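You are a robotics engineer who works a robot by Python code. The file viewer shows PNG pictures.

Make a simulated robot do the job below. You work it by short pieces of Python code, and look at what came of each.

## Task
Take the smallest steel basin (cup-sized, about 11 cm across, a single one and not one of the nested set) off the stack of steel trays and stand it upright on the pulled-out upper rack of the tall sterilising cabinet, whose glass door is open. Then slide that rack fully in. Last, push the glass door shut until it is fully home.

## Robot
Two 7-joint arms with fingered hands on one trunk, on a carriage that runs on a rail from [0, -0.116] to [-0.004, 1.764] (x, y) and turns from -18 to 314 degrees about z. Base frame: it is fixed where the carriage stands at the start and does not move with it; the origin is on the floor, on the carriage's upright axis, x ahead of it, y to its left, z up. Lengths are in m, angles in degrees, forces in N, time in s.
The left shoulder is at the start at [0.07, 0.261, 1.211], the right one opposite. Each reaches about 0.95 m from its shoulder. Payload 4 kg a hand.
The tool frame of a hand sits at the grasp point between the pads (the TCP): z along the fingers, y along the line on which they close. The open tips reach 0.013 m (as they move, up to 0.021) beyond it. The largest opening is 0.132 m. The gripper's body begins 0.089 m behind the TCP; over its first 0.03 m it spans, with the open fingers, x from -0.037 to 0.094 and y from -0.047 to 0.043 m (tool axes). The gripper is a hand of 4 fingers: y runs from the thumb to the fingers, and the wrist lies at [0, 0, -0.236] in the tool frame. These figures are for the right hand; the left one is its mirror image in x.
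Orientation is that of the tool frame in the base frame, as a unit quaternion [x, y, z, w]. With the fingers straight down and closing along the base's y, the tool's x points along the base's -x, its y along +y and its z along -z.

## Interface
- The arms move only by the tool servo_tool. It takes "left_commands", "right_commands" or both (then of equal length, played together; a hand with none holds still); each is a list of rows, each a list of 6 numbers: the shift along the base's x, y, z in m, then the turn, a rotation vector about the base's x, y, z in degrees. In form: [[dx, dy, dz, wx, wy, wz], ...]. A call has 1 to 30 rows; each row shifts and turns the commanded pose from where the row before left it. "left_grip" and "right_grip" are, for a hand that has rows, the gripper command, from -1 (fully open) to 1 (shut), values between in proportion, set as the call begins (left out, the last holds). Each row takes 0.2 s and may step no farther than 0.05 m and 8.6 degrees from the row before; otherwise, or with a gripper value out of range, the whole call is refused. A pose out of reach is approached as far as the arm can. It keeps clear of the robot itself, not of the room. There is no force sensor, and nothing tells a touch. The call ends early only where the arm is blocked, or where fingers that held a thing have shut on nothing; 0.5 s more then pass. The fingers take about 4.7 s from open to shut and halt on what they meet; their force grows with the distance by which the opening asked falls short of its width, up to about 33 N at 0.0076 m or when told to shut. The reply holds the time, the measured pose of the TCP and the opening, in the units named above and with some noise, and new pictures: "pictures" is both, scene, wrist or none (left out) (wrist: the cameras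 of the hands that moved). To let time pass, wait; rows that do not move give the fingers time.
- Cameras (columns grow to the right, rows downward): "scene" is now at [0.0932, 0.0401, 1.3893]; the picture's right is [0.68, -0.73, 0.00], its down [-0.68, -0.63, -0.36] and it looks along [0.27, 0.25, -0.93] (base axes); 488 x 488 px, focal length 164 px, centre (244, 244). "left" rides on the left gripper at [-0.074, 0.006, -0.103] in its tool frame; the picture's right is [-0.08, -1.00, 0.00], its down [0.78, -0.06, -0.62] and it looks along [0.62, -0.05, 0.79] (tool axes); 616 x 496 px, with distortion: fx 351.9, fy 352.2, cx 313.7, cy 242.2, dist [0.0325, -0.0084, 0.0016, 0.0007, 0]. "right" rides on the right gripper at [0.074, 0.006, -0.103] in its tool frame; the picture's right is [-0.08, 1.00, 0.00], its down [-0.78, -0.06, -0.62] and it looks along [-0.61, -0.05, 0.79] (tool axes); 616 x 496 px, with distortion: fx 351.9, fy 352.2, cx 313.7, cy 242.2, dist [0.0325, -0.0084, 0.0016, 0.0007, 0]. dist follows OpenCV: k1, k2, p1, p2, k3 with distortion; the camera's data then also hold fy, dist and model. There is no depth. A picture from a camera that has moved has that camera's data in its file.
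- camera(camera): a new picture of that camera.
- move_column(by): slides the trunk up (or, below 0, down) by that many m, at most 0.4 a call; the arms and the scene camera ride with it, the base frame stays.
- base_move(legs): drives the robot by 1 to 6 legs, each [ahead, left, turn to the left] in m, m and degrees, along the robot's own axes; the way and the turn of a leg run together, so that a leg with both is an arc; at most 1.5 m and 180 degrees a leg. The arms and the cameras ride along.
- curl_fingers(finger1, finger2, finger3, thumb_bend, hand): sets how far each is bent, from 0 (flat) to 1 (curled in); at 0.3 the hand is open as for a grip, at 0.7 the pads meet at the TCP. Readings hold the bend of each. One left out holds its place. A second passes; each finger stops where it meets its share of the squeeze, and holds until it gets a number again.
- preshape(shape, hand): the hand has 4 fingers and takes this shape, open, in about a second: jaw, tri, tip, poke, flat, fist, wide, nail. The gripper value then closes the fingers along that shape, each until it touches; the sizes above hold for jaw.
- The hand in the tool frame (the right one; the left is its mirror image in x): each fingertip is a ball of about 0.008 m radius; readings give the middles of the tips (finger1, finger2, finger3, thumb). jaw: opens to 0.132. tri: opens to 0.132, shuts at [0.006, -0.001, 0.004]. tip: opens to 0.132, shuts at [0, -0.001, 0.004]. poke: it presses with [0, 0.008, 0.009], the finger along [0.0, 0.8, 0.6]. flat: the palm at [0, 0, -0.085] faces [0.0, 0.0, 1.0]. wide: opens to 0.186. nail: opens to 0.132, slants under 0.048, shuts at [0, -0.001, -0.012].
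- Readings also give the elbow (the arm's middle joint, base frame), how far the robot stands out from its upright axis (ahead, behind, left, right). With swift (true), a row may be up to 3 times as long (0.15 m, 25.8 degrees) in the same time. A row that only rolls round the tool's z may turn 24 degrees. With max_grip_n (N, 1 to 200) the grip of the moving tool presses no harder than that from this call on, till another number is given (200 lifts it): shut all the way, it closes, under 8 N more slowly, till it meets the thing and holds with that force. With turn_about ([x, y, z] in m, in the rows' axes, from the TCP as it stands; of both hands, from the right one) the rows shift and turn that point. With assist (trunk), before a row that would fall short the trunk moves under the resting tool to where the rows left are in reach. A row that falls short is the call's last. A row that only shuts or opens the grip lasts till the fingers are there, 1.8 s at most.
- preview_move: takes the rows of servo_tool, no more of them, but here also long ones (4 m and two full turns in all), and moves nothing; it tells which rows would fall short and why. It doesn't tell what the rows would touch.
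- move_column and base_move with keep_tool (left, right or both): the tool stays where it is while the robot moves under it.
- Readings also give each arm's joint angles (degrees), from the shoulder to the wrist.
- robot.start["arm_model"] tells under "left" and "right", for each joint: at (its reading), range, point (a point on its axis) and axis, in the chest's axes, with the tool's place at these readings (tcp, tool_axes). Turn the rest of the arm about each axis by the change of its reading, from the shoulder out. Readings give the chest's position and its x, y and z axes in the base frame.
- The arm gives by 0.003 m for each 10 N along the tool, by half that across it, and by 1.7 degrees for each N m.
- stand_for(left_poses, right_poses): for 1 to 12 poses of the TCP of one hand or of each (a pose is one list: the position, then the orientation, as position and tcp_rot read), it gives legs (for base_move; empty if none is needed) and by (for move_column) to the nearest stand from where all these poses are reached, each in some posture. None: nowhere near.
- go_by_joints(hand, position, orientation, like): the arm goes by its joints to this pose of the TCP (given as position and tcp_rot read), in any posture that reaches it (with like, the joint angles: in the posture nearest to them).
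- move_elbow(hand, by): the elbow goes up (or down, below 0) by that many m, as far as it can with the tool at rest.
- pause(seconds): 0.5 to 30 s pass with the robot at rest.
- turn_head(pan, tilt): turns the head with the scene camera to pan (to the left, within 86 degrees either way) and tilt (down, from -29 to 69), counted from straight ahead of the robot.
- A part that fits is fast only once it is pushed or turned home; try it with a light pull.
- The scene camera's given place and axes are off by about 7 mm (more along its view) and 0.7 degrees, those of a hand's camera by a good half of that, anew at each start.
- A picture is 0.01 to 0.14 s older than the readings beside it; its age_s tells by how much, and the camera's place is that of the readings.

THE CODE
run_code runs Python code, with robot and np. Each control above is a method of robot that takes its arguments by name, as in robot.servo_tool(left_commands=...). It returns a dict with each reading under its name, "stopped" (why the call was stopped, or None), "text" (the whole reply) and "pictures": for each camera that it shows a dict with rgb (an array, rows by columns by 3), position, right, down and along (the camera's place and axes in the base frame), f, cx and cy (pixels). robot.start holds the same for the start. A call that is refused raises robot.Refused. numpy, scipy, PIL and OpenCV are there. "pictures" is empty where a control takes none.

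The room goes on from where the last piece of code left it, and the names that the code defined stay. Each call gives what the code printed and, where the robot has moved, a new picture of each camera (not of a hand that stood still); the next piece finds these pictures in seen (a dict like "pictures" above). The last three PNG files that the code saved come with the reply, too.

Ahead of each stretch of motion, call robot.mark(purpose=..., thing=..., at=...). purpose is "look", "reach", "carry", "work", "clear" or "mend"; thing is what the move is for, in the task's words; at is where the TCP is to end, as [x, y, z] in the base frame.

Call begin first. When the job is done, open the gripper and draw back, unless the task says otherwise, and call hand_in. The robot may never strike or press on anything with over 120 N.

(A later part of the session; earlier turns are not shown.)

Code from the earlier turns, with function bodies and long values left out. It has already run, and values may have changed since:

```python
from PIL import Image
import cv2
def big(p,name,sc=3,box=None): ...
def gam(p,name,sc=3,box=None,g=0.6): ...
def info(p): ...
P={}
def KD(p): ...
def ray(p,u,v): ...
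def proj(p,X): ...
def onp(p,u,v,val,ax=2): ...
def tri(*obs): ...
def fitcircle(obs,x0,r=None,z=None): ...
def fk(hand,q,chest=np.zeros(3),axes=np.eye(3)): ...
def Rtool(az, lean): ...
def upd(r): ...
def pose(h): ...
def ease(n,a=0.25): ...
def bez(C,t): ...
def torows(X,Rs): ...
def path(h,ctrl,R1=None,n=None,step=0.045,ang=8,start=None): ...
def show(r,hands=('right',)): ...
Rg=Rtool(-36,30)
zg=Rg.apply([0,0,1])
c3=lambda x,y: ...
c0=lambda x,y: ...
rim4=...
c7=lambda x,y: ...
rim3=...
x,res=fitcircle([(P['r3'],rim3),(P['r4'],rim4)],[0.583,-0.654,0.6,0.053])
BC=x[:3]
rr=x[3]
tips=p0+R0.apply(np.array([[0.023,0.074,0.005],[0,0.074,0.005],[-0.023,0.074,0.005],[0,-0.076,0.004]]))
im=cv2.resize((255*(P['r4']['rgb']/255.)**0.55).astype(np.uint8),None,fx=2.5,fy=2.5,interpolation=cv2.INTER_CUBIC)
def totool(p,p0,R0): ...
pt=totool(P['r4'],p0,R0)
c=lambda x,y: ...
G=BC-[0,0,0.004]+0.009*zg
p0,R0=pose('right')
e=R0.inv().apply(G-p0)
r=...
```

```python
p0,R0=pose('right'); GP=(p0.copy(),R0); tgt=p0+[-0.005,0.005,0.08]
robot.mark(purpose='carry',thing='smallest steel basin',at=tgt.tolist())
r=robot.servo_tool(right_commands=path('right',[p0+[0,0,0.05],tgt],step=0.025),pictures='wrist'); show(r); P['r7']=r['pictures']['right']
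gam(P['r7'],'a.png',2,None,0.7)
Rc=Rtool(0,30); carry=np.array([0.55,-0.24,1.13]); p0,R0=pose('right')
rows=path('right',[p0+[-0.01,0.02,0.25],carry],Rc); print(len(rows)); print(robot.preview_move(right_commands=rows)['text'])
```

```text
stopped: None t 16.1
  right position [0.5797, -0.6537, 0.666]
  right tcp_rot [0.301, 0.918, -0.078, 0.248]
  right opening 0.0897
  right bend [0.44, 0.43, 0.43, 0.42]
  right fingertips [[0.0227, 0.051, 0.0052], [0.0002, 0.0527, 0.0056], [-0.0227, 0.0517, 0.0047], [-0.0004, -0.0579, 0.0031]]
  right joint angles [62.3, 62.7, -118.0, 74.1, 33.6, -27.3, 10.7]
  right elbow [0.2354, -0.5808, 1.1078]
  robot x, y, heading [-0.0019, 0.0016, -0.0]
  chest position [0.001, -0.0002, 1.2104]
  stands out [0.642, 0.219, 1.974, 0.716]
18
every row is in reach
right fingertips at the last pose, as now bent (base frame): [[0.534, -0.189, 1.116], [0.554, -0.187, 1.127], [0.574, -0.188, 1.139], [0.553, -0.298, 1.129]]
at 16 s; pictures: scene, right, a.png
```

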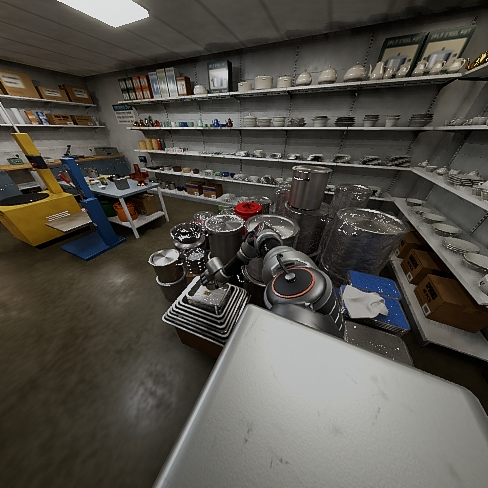

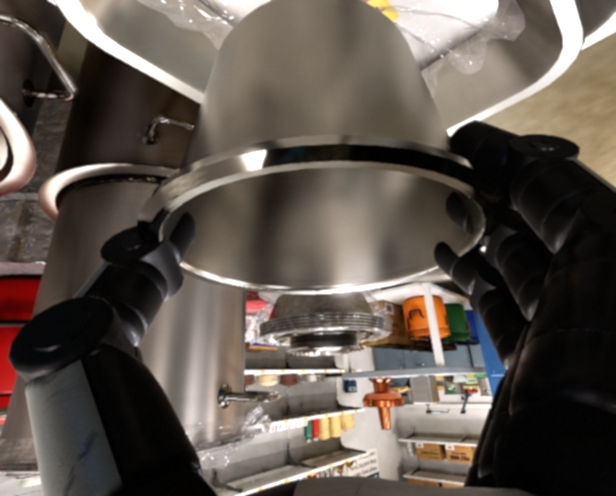

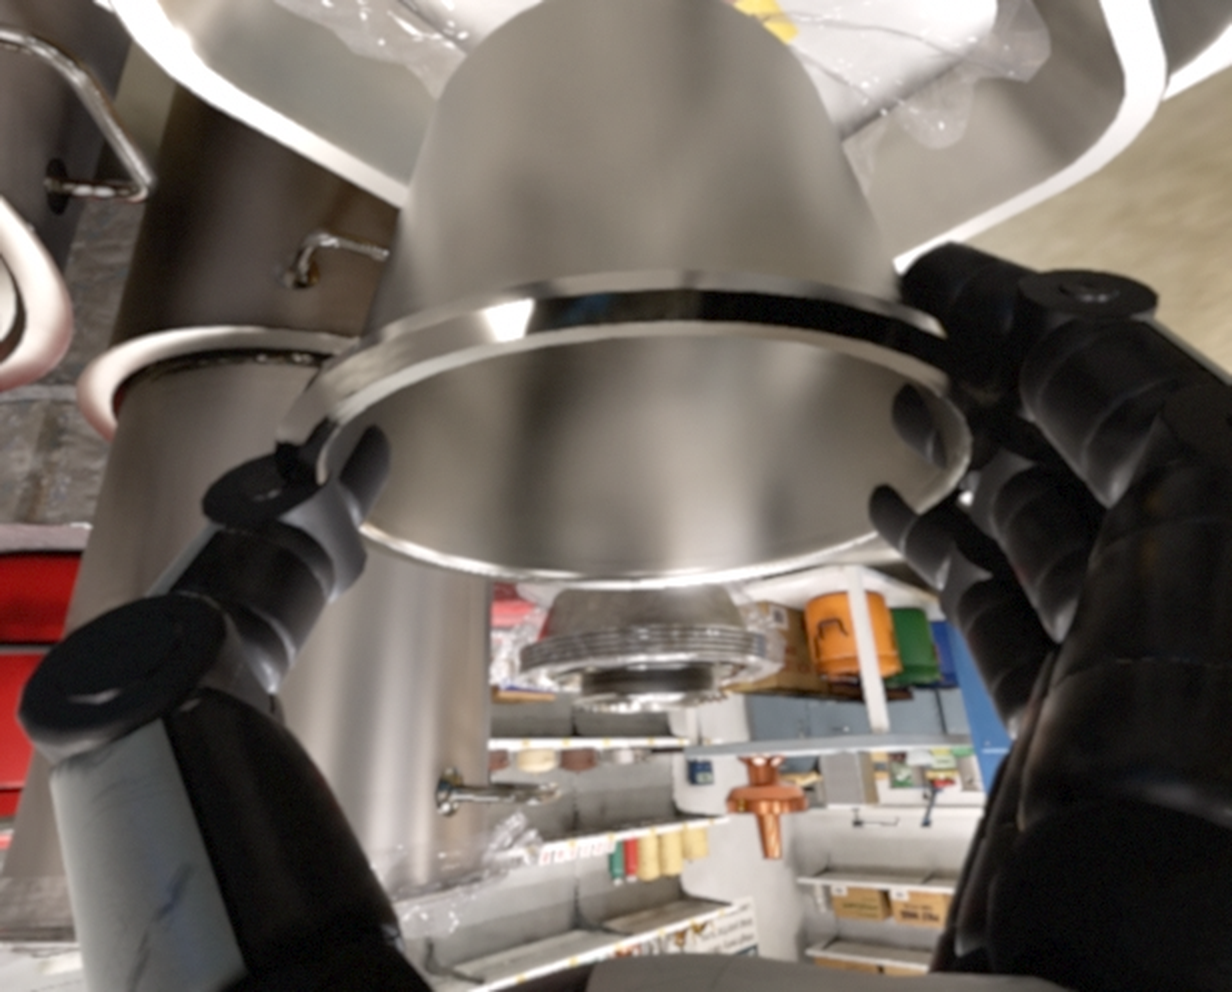

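```python
robot.mark(purpose='carry',thing='smallest steel basin',at=(carry+[0,0,0.24]).tolist())
r=robot.servo_tool(right_commands=rows,pictures='scene'); show(r); P['s8']=r['pictures']['scene']
if r['stopped'] is None:
    r=robot.move_column(by=0.24); show(r,('right','left'))
    P['s9']=robot.camera(camera='scene')['pictures']['scene']; P['l9']=robot.camera(camera='left')['pictures']['left']
    gam(P['s9'],'a.png',3); gam(P['l9'],'b.png',2)
```

```text
stopped: None t 20.0
  right position [0.552, -0.2402, 1.1324]
  right tcp_rot [-0.001, 0.966, -0.003, 0.258]
  right opening 0.0896
  right bend [0.44, 0.43, 0.43, 0.42]
  right fingertips [[0.0227, 0.051, 0.0052], [0.0002, 0.0527, 0.0056], [-0.0227, 0.0517, 0.0047], [-0.0004, -0.0579, 0.0031]]
  right joint angles [112.6, 55.2, -96.5, 136.1, 78.0, -84.6, -8.5]
  right elbow [0.2929, -0.5511, 1.2998]
  robot x, y, heading [-0.0019, 0.0016, -0.0]
  chest position [0.0009, 0.0002, 1.2108]
  stands out [0.586, 0.218, 1.974, 0.618]
stopped: None t 23.6
  right position [0.5513, -0.2396, 1.3702]
  right tcp_rot [-0.001, 0.966, -0.002, 0.258]
  right opening 0.0896
  right bend [0.44, 0.43, 0.43, 0.42]
  right fingertips [[0.0227, 0.051, 0.0052], [0.0002, 0.0527, 0.0056], [-0.0227, 0.0517, 0.0047], [-0.0004, -0.0579, 0.0031]]
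  right joint angles [112.9, 55.4, -96.8, 136.1, 78.1, -84.4, -8.5]
  right elbow [0.2909, -0.5524, 1.5402]
  left position [0.3565, 0.4569, 1.3079]
  left tcp_rot [0.0, 1.0, 0.0, 0.0]
  left opening 0.1319
  left bend [0.3, 0.3, 0.3, 0.3]
  left fingertips [[-0.023, 0.0743, 0.0043], [-0.0006, 0.0746, 0.0046], [0.023, 0.0747, 0.0056], [0.0005, -0.0765, 0.0042]]
  left joint angles [13.3, 116.5, -16.4, 119.2, -67.9, 76.4, -70.3]
  left elbow [0.0637, 0.6003, 1.6121]
  robot x, y, heading [-0.0019, 0.0016, -0.0]
  chest position [0.0001, -0.0, 1.4513]
  stands out [0.586, 0.219, 1.974, 0.619]
at 24 s; pictures: scene, right, left, a.png, b.png
```

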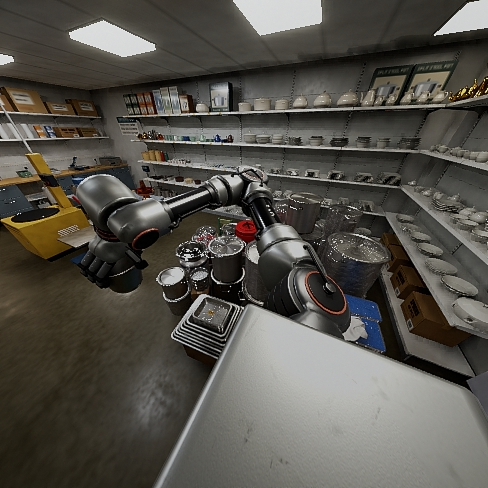

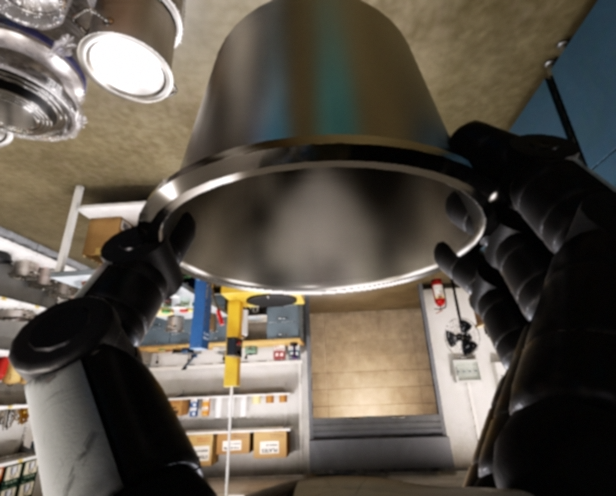

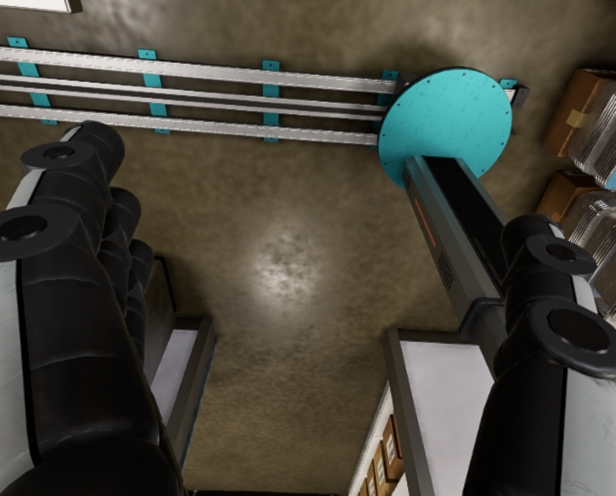

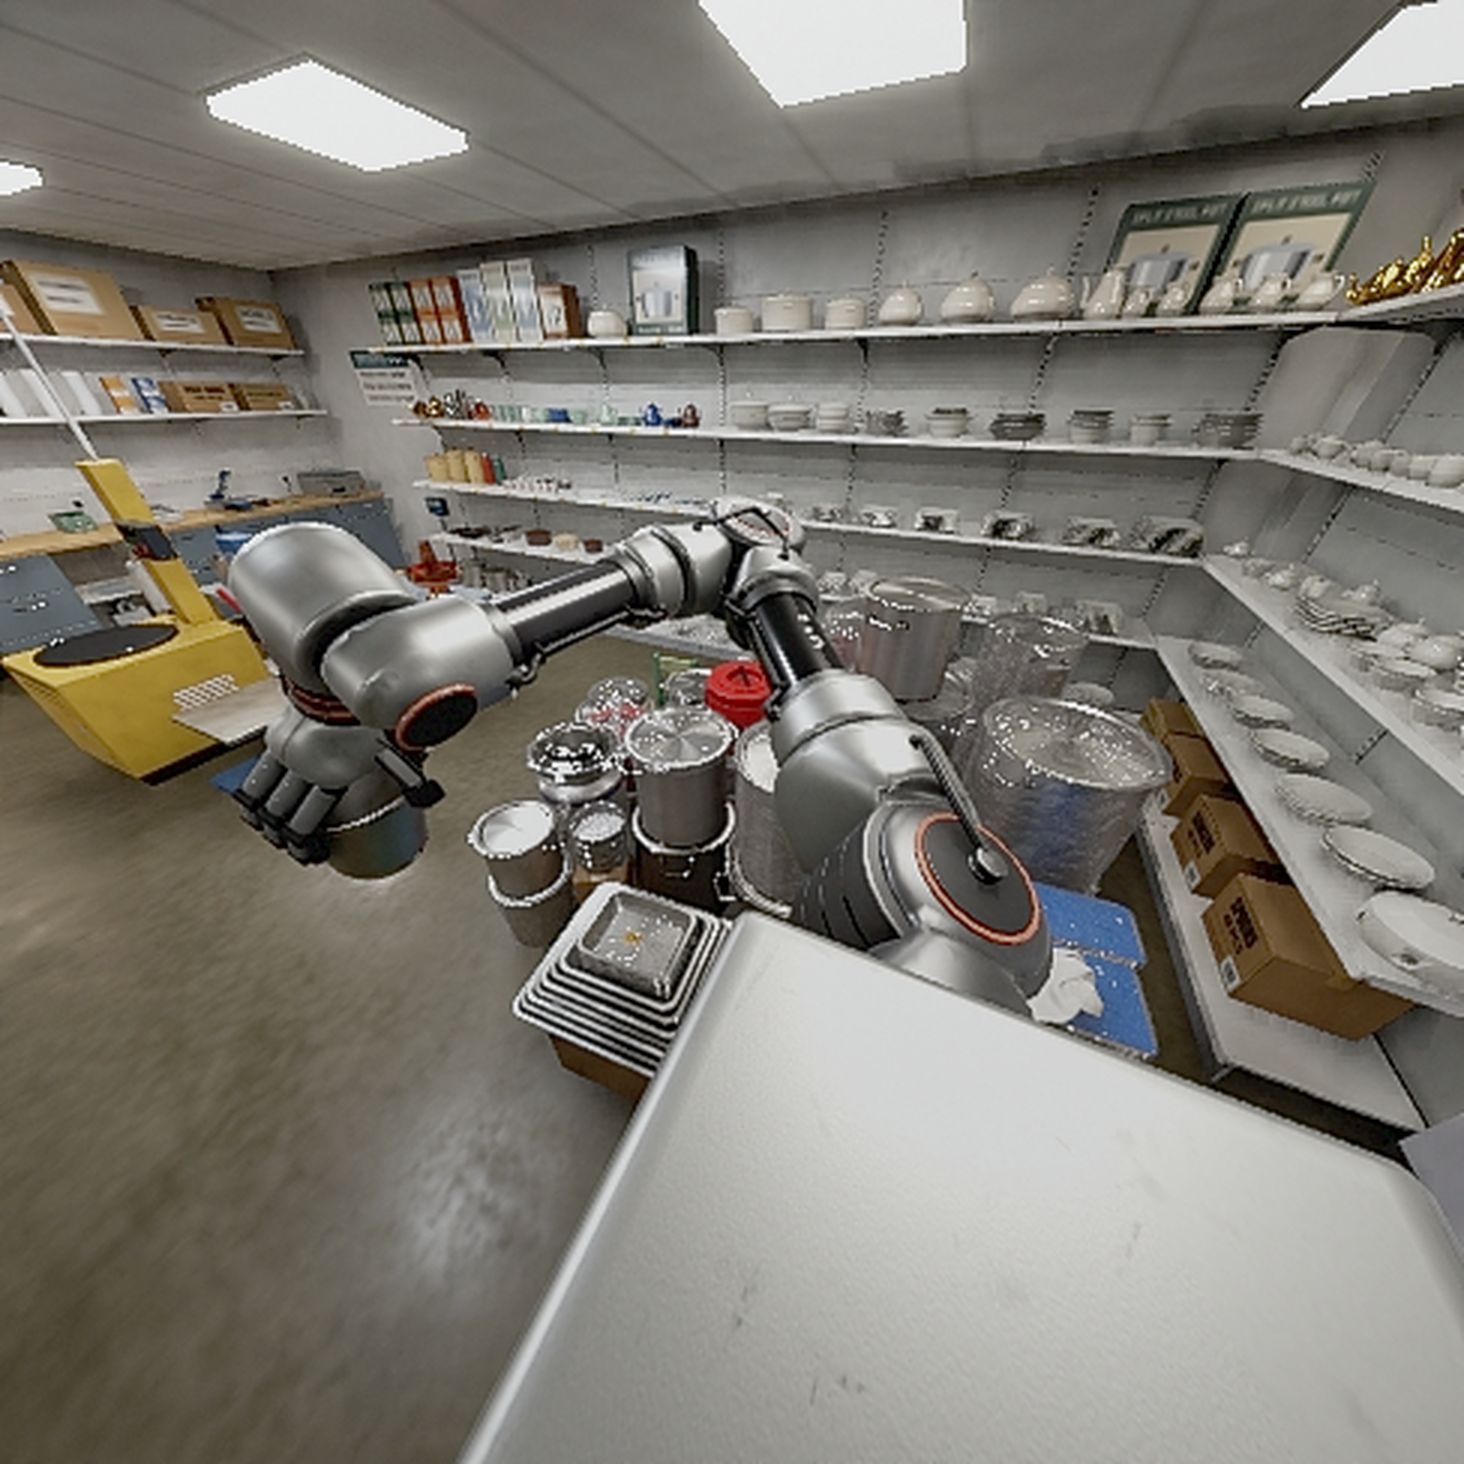

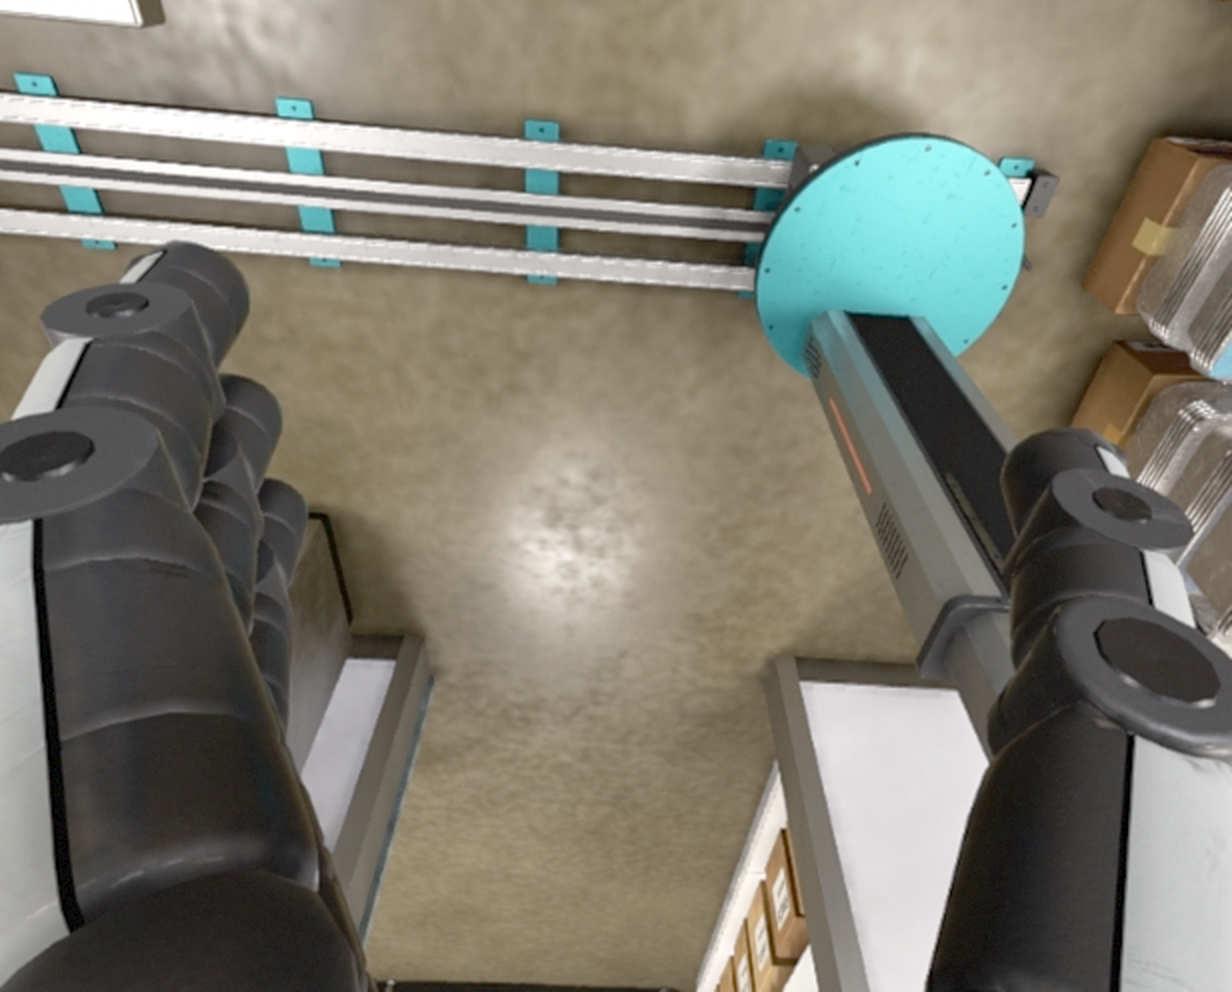

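```python
print('counter corner',tri((P['l9'],143/2-.5,27/2-.5),(P['s1'],872/3-.5,975/3-.5),(P['s0'],498/3-.5,446/3-.5)))
print('plinth',onp(P['l9'],328/2,513/2,0),onp(P['l9'],353/2,618/2,0))
print('panel foot',onp(P['s1'],800/3,825/3,0.9),'green foot',onp(P['s1'],872/3,848/3,0.93))
robot.mark(purpose='carry',thing='smallest steel basin',at=[-0.55,0.54,1.37])
r=robot.base_move(legs=[[0,0.3,180]]); show(r,('right','left')); P['s10']=r['pictures']['scene']; info(P['s10'])
gam(P['s10'],'a.png',3)
```

```text
counter corner (array([0.3506, 0.7861, 0.8422]), [[-1.8, 0.2], [0.9, 1.5], [-1.3, -0.8]])
plinth [-0.827   1.1513  0.    ] [-1.2371  1.1516  0.    ]
panel foot [0.3209 1.2643 0.9   ] green foot [0.4449 1.0758 0.93  ]
stopped: None t 31.4
  right position [-0.549, 0.2475, 1.3719]
  right tcp_rot [0.966, -0.004, -0.259, -0.003]
  right opening 0.0903
  right bend [0.44, 0.43, 0.44, 0.42]
  right fingertips [[0.0227, 0.051, 0.0052], [0.0002, 0.0527, 0.0056], [-0.0227, 0.0517, 0.0067], [-0.0004, -0.0579, 0.0031]]
  right joint angles [112.9, 55.3, -96.8, 136.1, 78.1, -84.4, -8.5]
  right elbow [-0.2823, 0.5548, 1.5393]
  left position [-0.3598, -0.4501, 1.3095]
  left tcp_rot [1.0, -0.004, -0.001, 0.0]
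  left opening 0.1319
  left bend [0.3, 0.3, 0.3, 0.3]
  left fingertips [[-0.023, 0.0743, 0.0043], [-0.0006, 0.0746, 0.0046], [0.023, 0.0747, 0.0056], [0.0005, -0.0765, 0.0042]]
  left joint angles [13.3, 116.6, -16.4, 119.2, -67.8, 76.4, -70.4]
  left elbow [-0.0684, -0.596, 1.6099]
  robot x, y, heading [-0.0002, 0.0036, 179.6]
  chest position [0.0007, 0.003, 1.4508]
  stands out [0.586, 0.218, 0.676, 1.973]
{'position': [-0.0885, 0.0893, 1.6755], 'right': [0.9108, 0.4129, -0.0004], 'down': [0.2373, -0.524, -0.818], 'along': [-0.338, 0.7449, -0.5753], 'f': 163.5, 'cx': 244.0, 'cy': 244.0, 'age_s': 0.131}
at 31 s; pictures: scene, right, left, a.png
```

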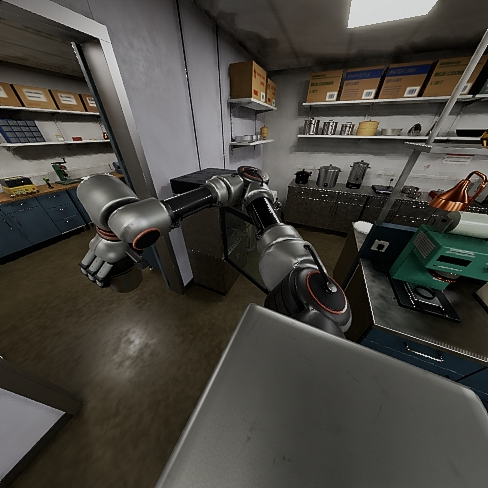

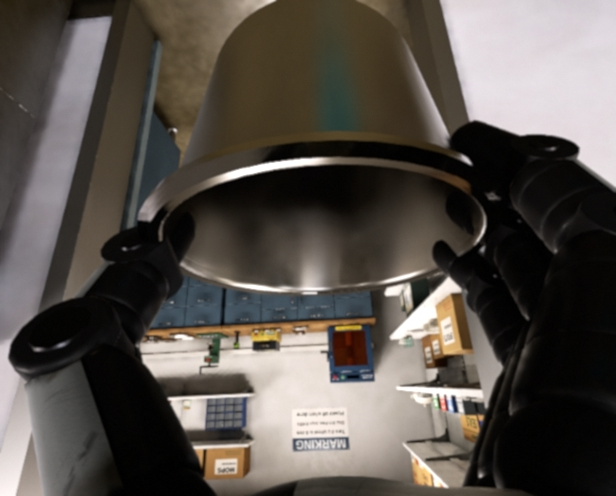

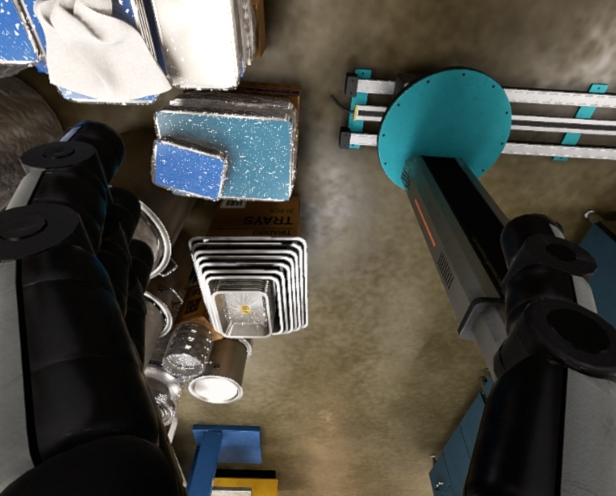

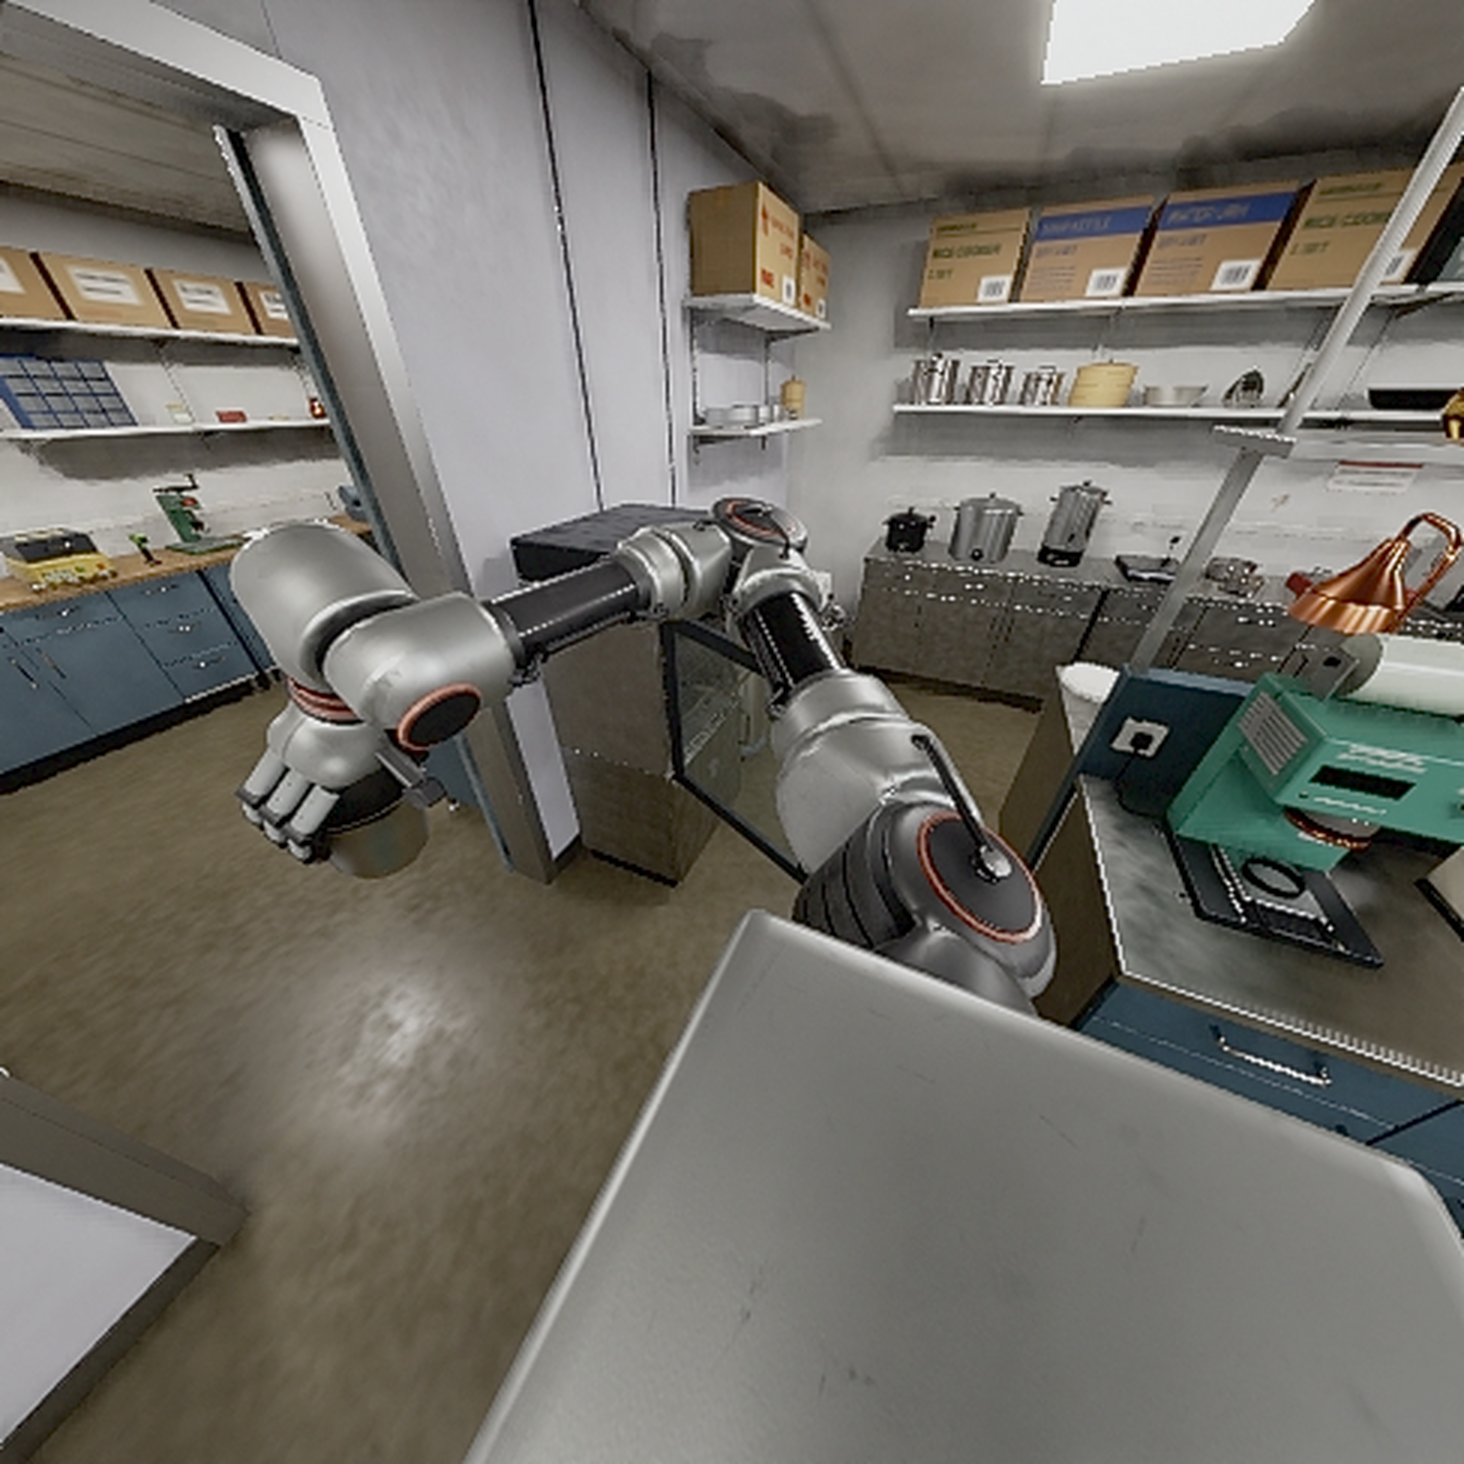

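```python
P['l10']=seen['left'];P['r10']=seen['right']
robot.mark(purpose='carry',thing='smallest steel basin',at=[-0.55,0.85,1.37])
r=robot.turn_head(pan=-20,tilt=35)
r=robot.base_move(legs=[[0,-0.6,0]]); show(r,('right',)); P['s11']=r['pictures']['scene']; info(P['s11'])
P['r11']=robot.camera(camera='right')['pictures']['right'];P['l11']=robot.camera(camera='left')['pictures']['left']
gam(P['s11'],'a.png',3); gam(P['r11'],'b.png',2)
```

```text
stopped: None t 36.5
  right position [-0.5489, 0.8482, 1.3717]
  right tcp_rot [0.966, -0.005, -0.258, -0.004]
  right opening 0.0903
  right bend [0.44, 0.43, 0.43, 0.42]
  right fingertips [[0.0227, 0.051, 0.0052], [-0.0001, 0.0528, 0.0066], [-0.0223, 0.0518, 0.0056], [-0.0004, -0.0579, 0.0031]]
  right joint angles [112.9, 55.3, -96.8, 136.1, 78.1, -84.4, -8.5]
  right elbow [-0.2855, 1.1575, 1.5408]
  robot x, y, heading [-0.0027, 0.6061, 179.1]
  chest position [-0.0003, 0.6016, 1.451]
  stands out [0.586, 0.219, 0.931, 1.372]
{'position': [-0.1396, 0.6349, 1.6756], 'right': [0.3539, 0.9353, 0.0013], 'down': [0.5375, -0.2022, -0.8187], 'along': [-0.7654, 0.2905, -0.5743], 'f': 163.5, 'cx': 244.0, 'cy': 244.0, 'age_s': 0.128}
at 37 s; pictures: scene, right, left, a.png, b.png
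```

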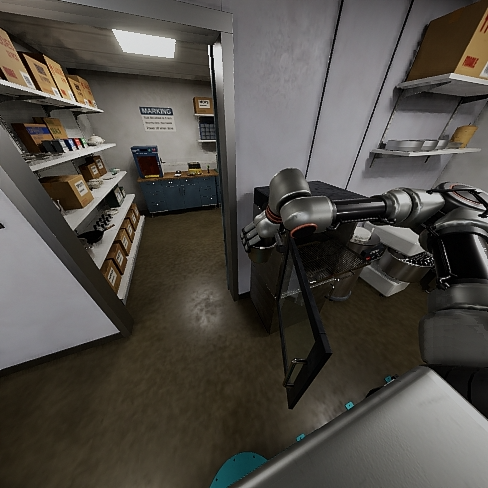

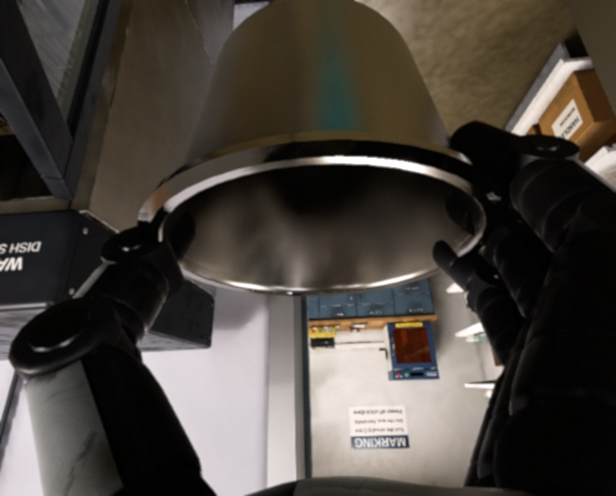

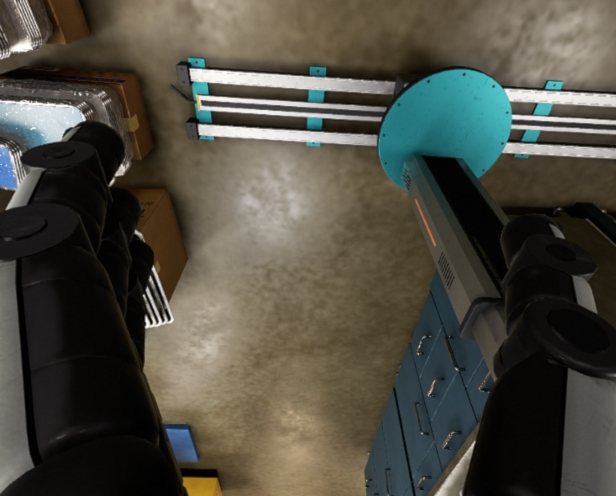

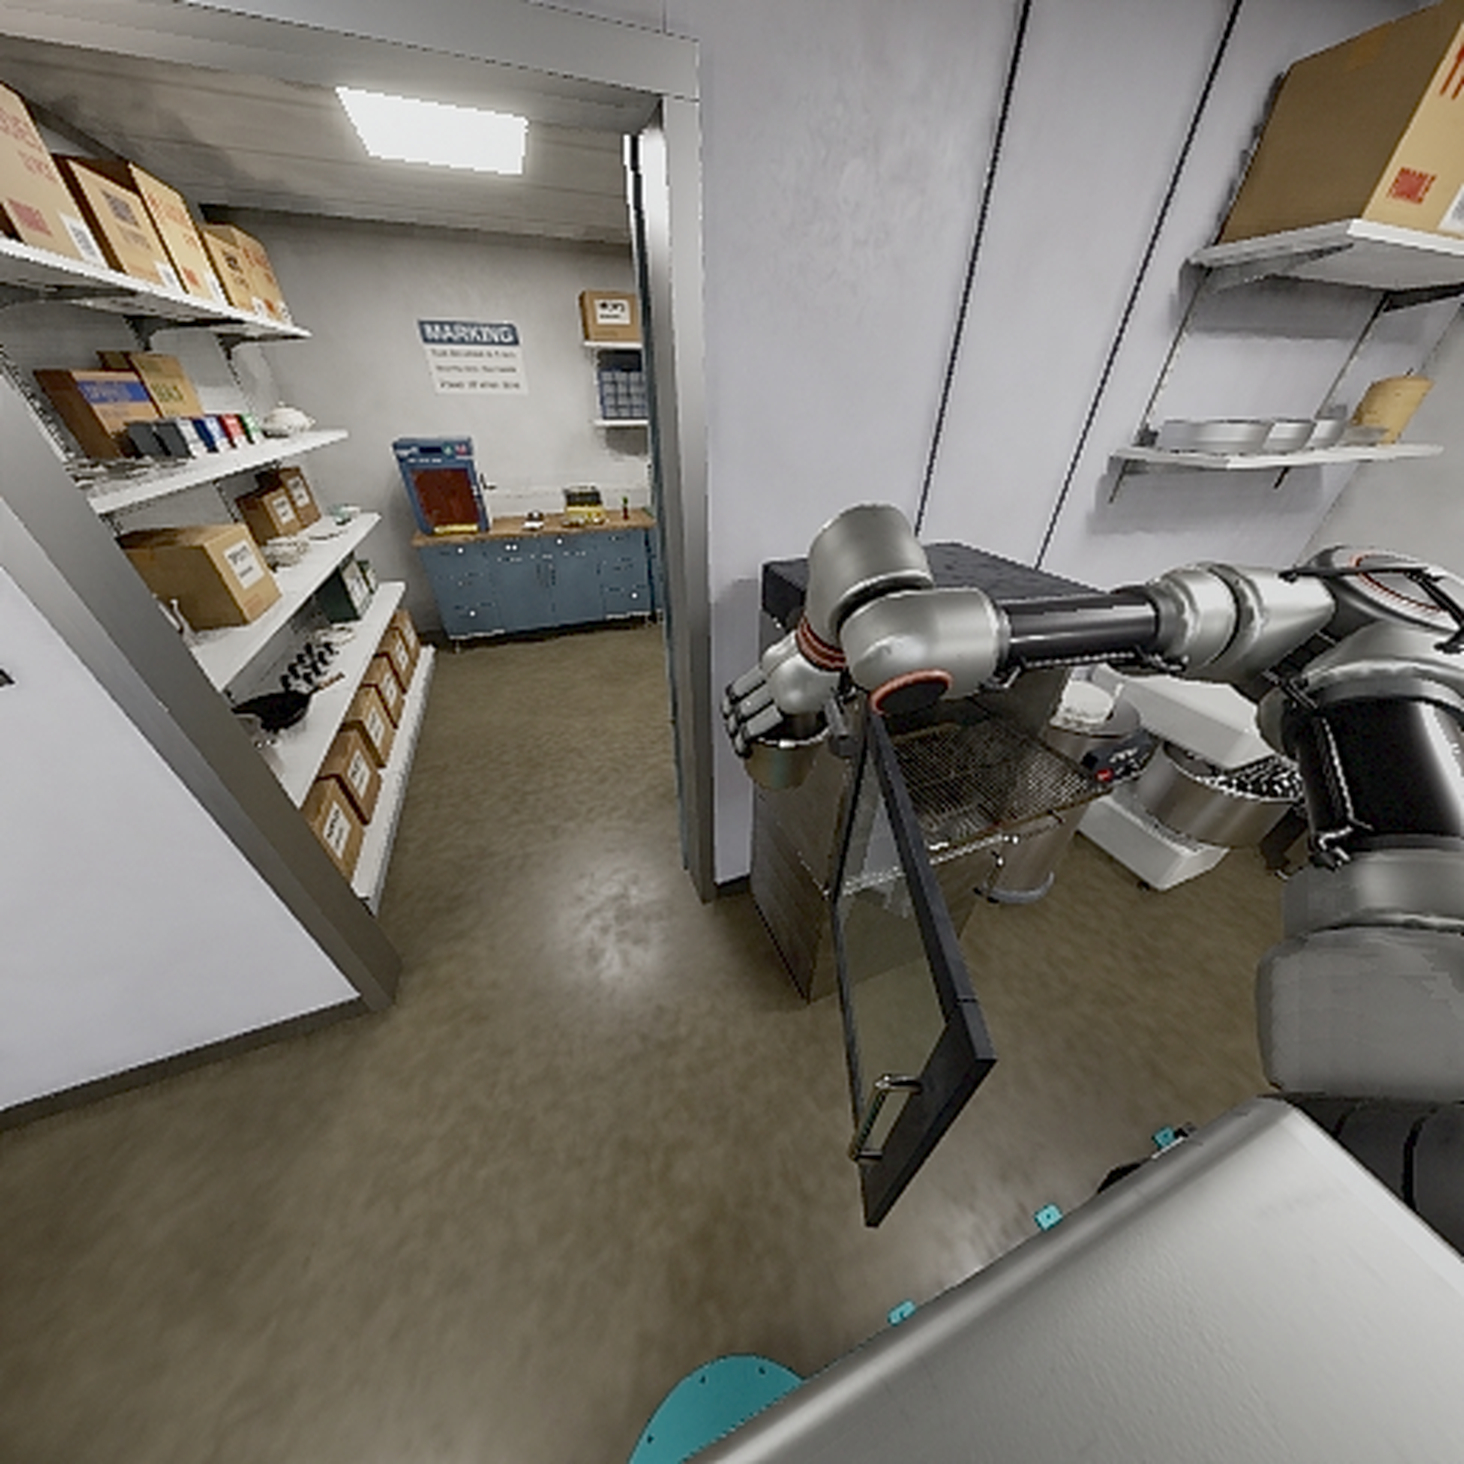

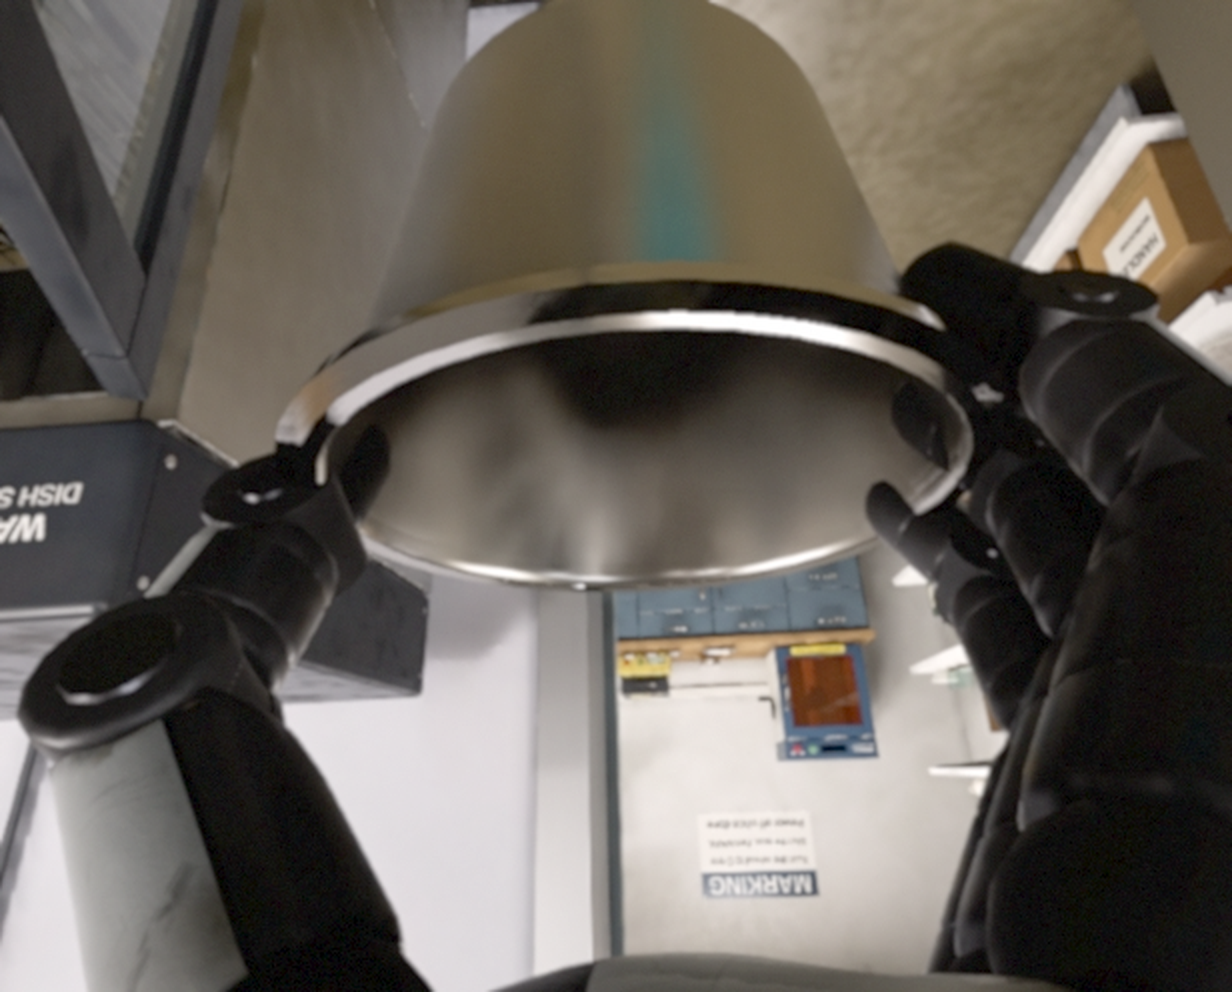

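```python
c1=lambda x,y:(P['s1'],x/6-0.5,200+y/6-0.5); c11=lambda x,y:(P['s11'],x/3-.5,y/3-.5); h11=lambda x,y:(P['r11'],x/2-.5,y/2-.5); c10=lambda x,y:(P['s10'],x/3-.5,y/3-.5)
print('free top outer',tri(c1(1060,330),c11(979,1060)))
print('free bottom outer',tri(c1(1117,892),c11(866,1226)))
print('hinge top',tri(c1(590,262),h11(143,402),c10(663,622)))
print('hinge bottom',tri(c1(700,748),c10(672,778),c11(831,900)))
print('back top',tri(c1(38,152),h11(420,695),c11(763,563),c10(510,541)))
print('screws',tri(c1(556,237),h11(170,461)),tri(c1(540,163),h11(143,582)))
print('handle',tri(c1(1030,500),c11(918,1086)),tri(c1(1063,742),c11(878,1156)),tri(c1(1002,522),c11(883,1083)),tri(c1(1036,765),c11(856,1152)))
print('chest corner',tri((P['s0'],498/3,482/3),(P['s1'],995/3,1280/3)))
gam(P['s11'],'a.png',10,(260,210,400,350),0.55)
```

```text
free top outer (array([-0.2306,  0.8983,  1.2068]), [[-1.3, 0.1], [2.2, 2.0]])
free bottom outer (array([-0.233 ,  0.8913,  0.629 ]), [[-0.8, 0.2], [0.8, 1.0]])
hinge top (array([-0.7552,  1.1192,  1.2088]), [[0.4, 1.4], [9.5, -16.0], [-0.1, -3.8]])
hinge bottom (array([-0.7863,  1.1455,  0.6113]), [[-0.3, 0.1], [0.6, 0.3], [-0.3, -0.7]])
back top (array([-1.245 ,  1.1349,  1.332 ]), [[-0.7, 0.0], [2.5, -2.4], [0.6, -0.1], [0.2, -0.6]])
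screws (array([-0.8025,  1.1426,  1.2401]), [[-0.3, -0.2], [-0.9, -1.2]]) (array([-0.7905,  1.1315,  1.3182]), [[-0.2, -0.2], [-0.5, -1.3]])
handle (array([-0.2702,  0.9033,  1.0496]), [[-0.4, 0.1], [0.6, 0.5]]) (array([-0.2722,  0.9066,  0.7935]), [[-0.8, 0.2], [0.9, 1.0]]) (array([-0.2847,  0.8707,  1.0469]), [[-0.9, 0.1], [1.1, 1.2]]) (array([-0.2877,  0.8802,  0.7922]), [[-0.7, 0.2], [0.7, 0.9]])
chest corner (array([0.1459, 0.1996, 1.2609]), [[1.3, -2.2], [-2.5, 1.2]])
at 37 s; pictures: a.png
```

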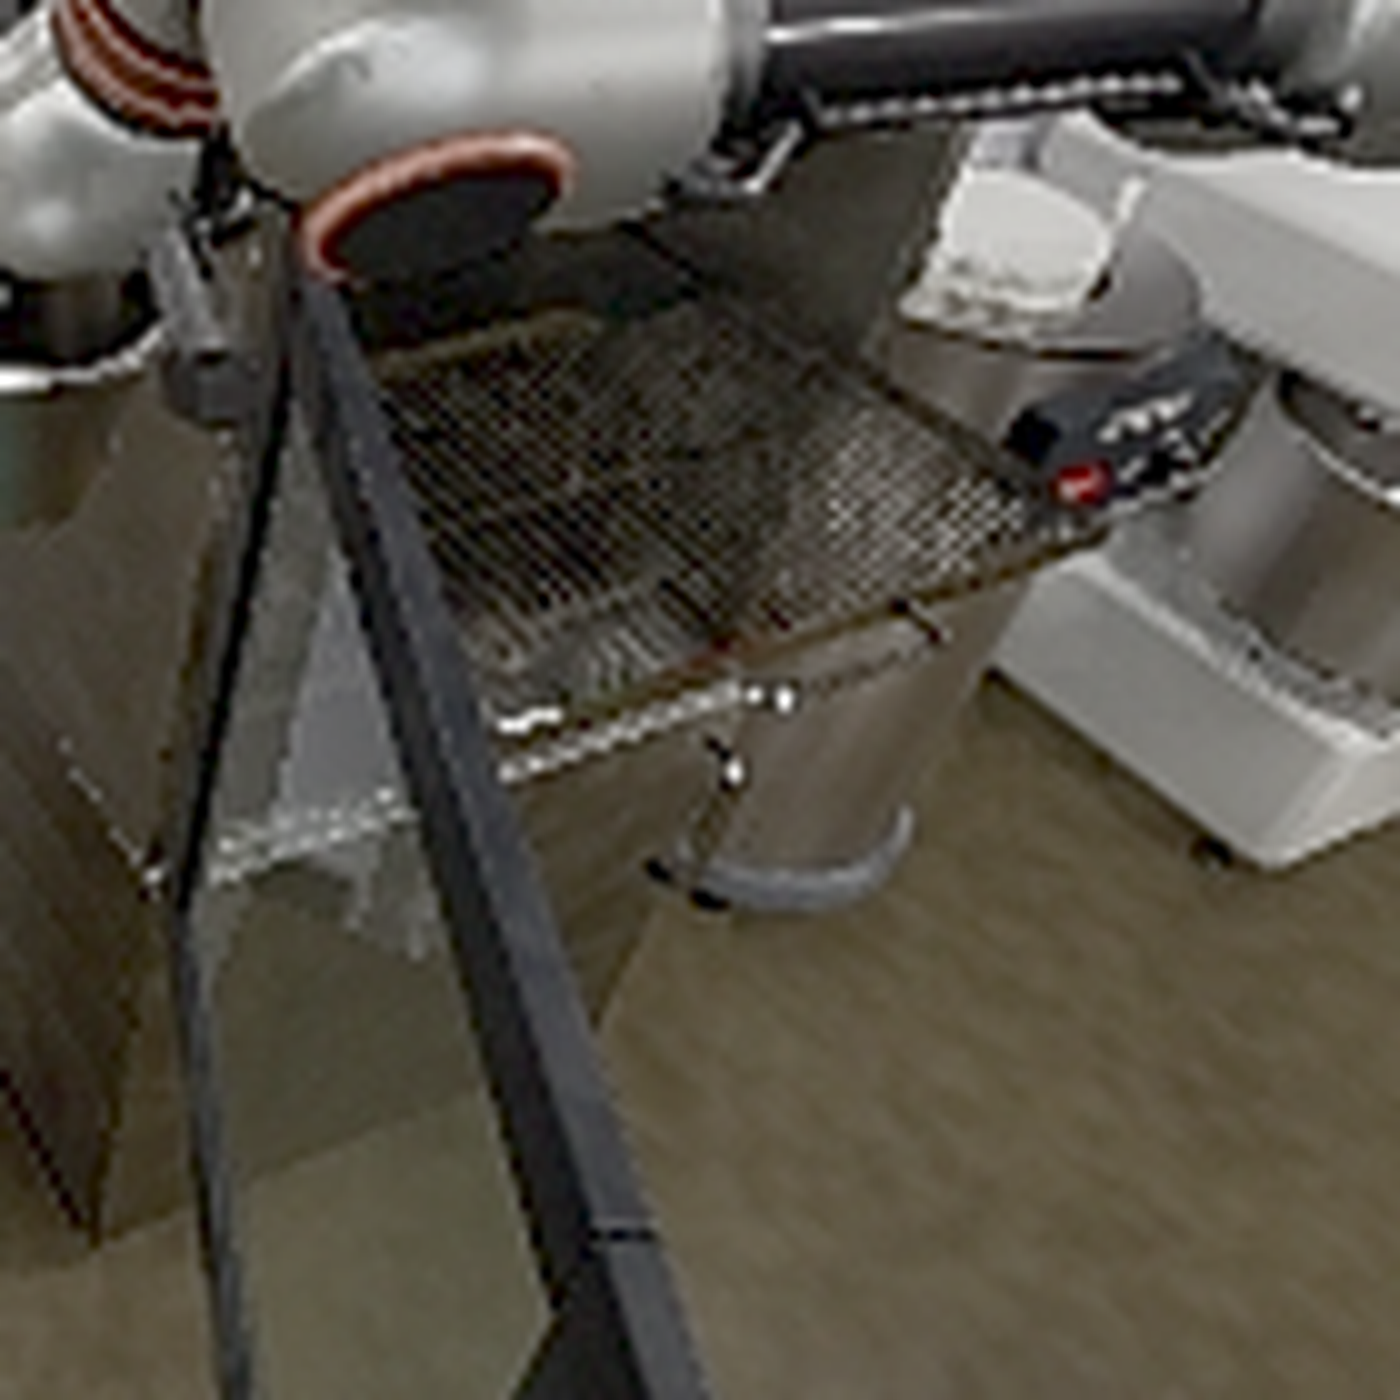

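```python
robot.mark(purpose='carry',thing='smallest steel basin',at=[-0.55,1.58,1.37])
r=robot.base_move(legs=[[0.005,-0.735,0.8]]); show(r,('right','left')); P['s12']=r['pictures']['scene']
r=upd(robot.turn_head(pan=3,tilt=45)); P['s13']=r['pictures']['scene']; info(P['s13'])
P['r13']=robot.camera(camera='right')['pictures']['right'];P['l13']=robot.camera(camera='left')['pictures']['left']
gam(P['s13'],'a.png',3); gam(P['r13'],'b.png',2.5); gam(P['l13'],'c.png',2.5)
```

```text
stopped: None t 41.1
  right position [-0.5532, 1.5827, 1.3715]
  right tcp_rot [0.966, -0.002, -0.258, -0.002]
  right opening 0.0903
  right bend [0.44, 0.43, 0.43, 0.42]
  right fingertips [[0.0227, 0.051, 0.0052], [-0.0001, 0.0528, 0.0066], [-0.0223, 0.0518, 0.0056], [-0.0004, -0.0579, 0.0031]]
  right joint angles [112.9, 55.3, -96.8, 136.1, 78.1, -84.4, -8.5]
  right elbow [-0.2906, 1.8877, 1.5394]
  left position [-0.3619, 0.8852, 1.3099]
  left tcp_rot [1.0, -0.003, -0.001, 0.001]
  left opening 0.1319
  left bend [0.3, 0.3, 0.3, 0.3]
  left fingertips [[-0.023, 0.0743, 0.0043], [-0.0006, 0.0746, 0.0046], [0.023, 0.0747, 0.0056], [0.0005, -0.0765, 0.0042]]
  left joint angles [13.3, 116.6, -16.4, 119.2, -67.8, 76.4, -70.4]
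  left elbow [-0.068, 0.7404, 1.615]
  robot x, y, heading [-0.0048, 1.3387, 179.5]
  chest position [-0.0036, 1.3393, 1.45]
  stands out [0.586, 0.218, 1.667, 0.635]
{'position': [-0.1401, 1.3355, 1.6596], 'right': [-0.0488, 0.9988, -0.0002], 'down': [0.7073, 0.0344, -0.7061], 'along': [-0.7052, -0.0346, -0.7081], 'f': 163.5, 'cx': 244.0, 'cy': 244.0, 'age_s': 0.106}
at 42 s; pictures: scene, right, left, a.png, b.png, c.png
```

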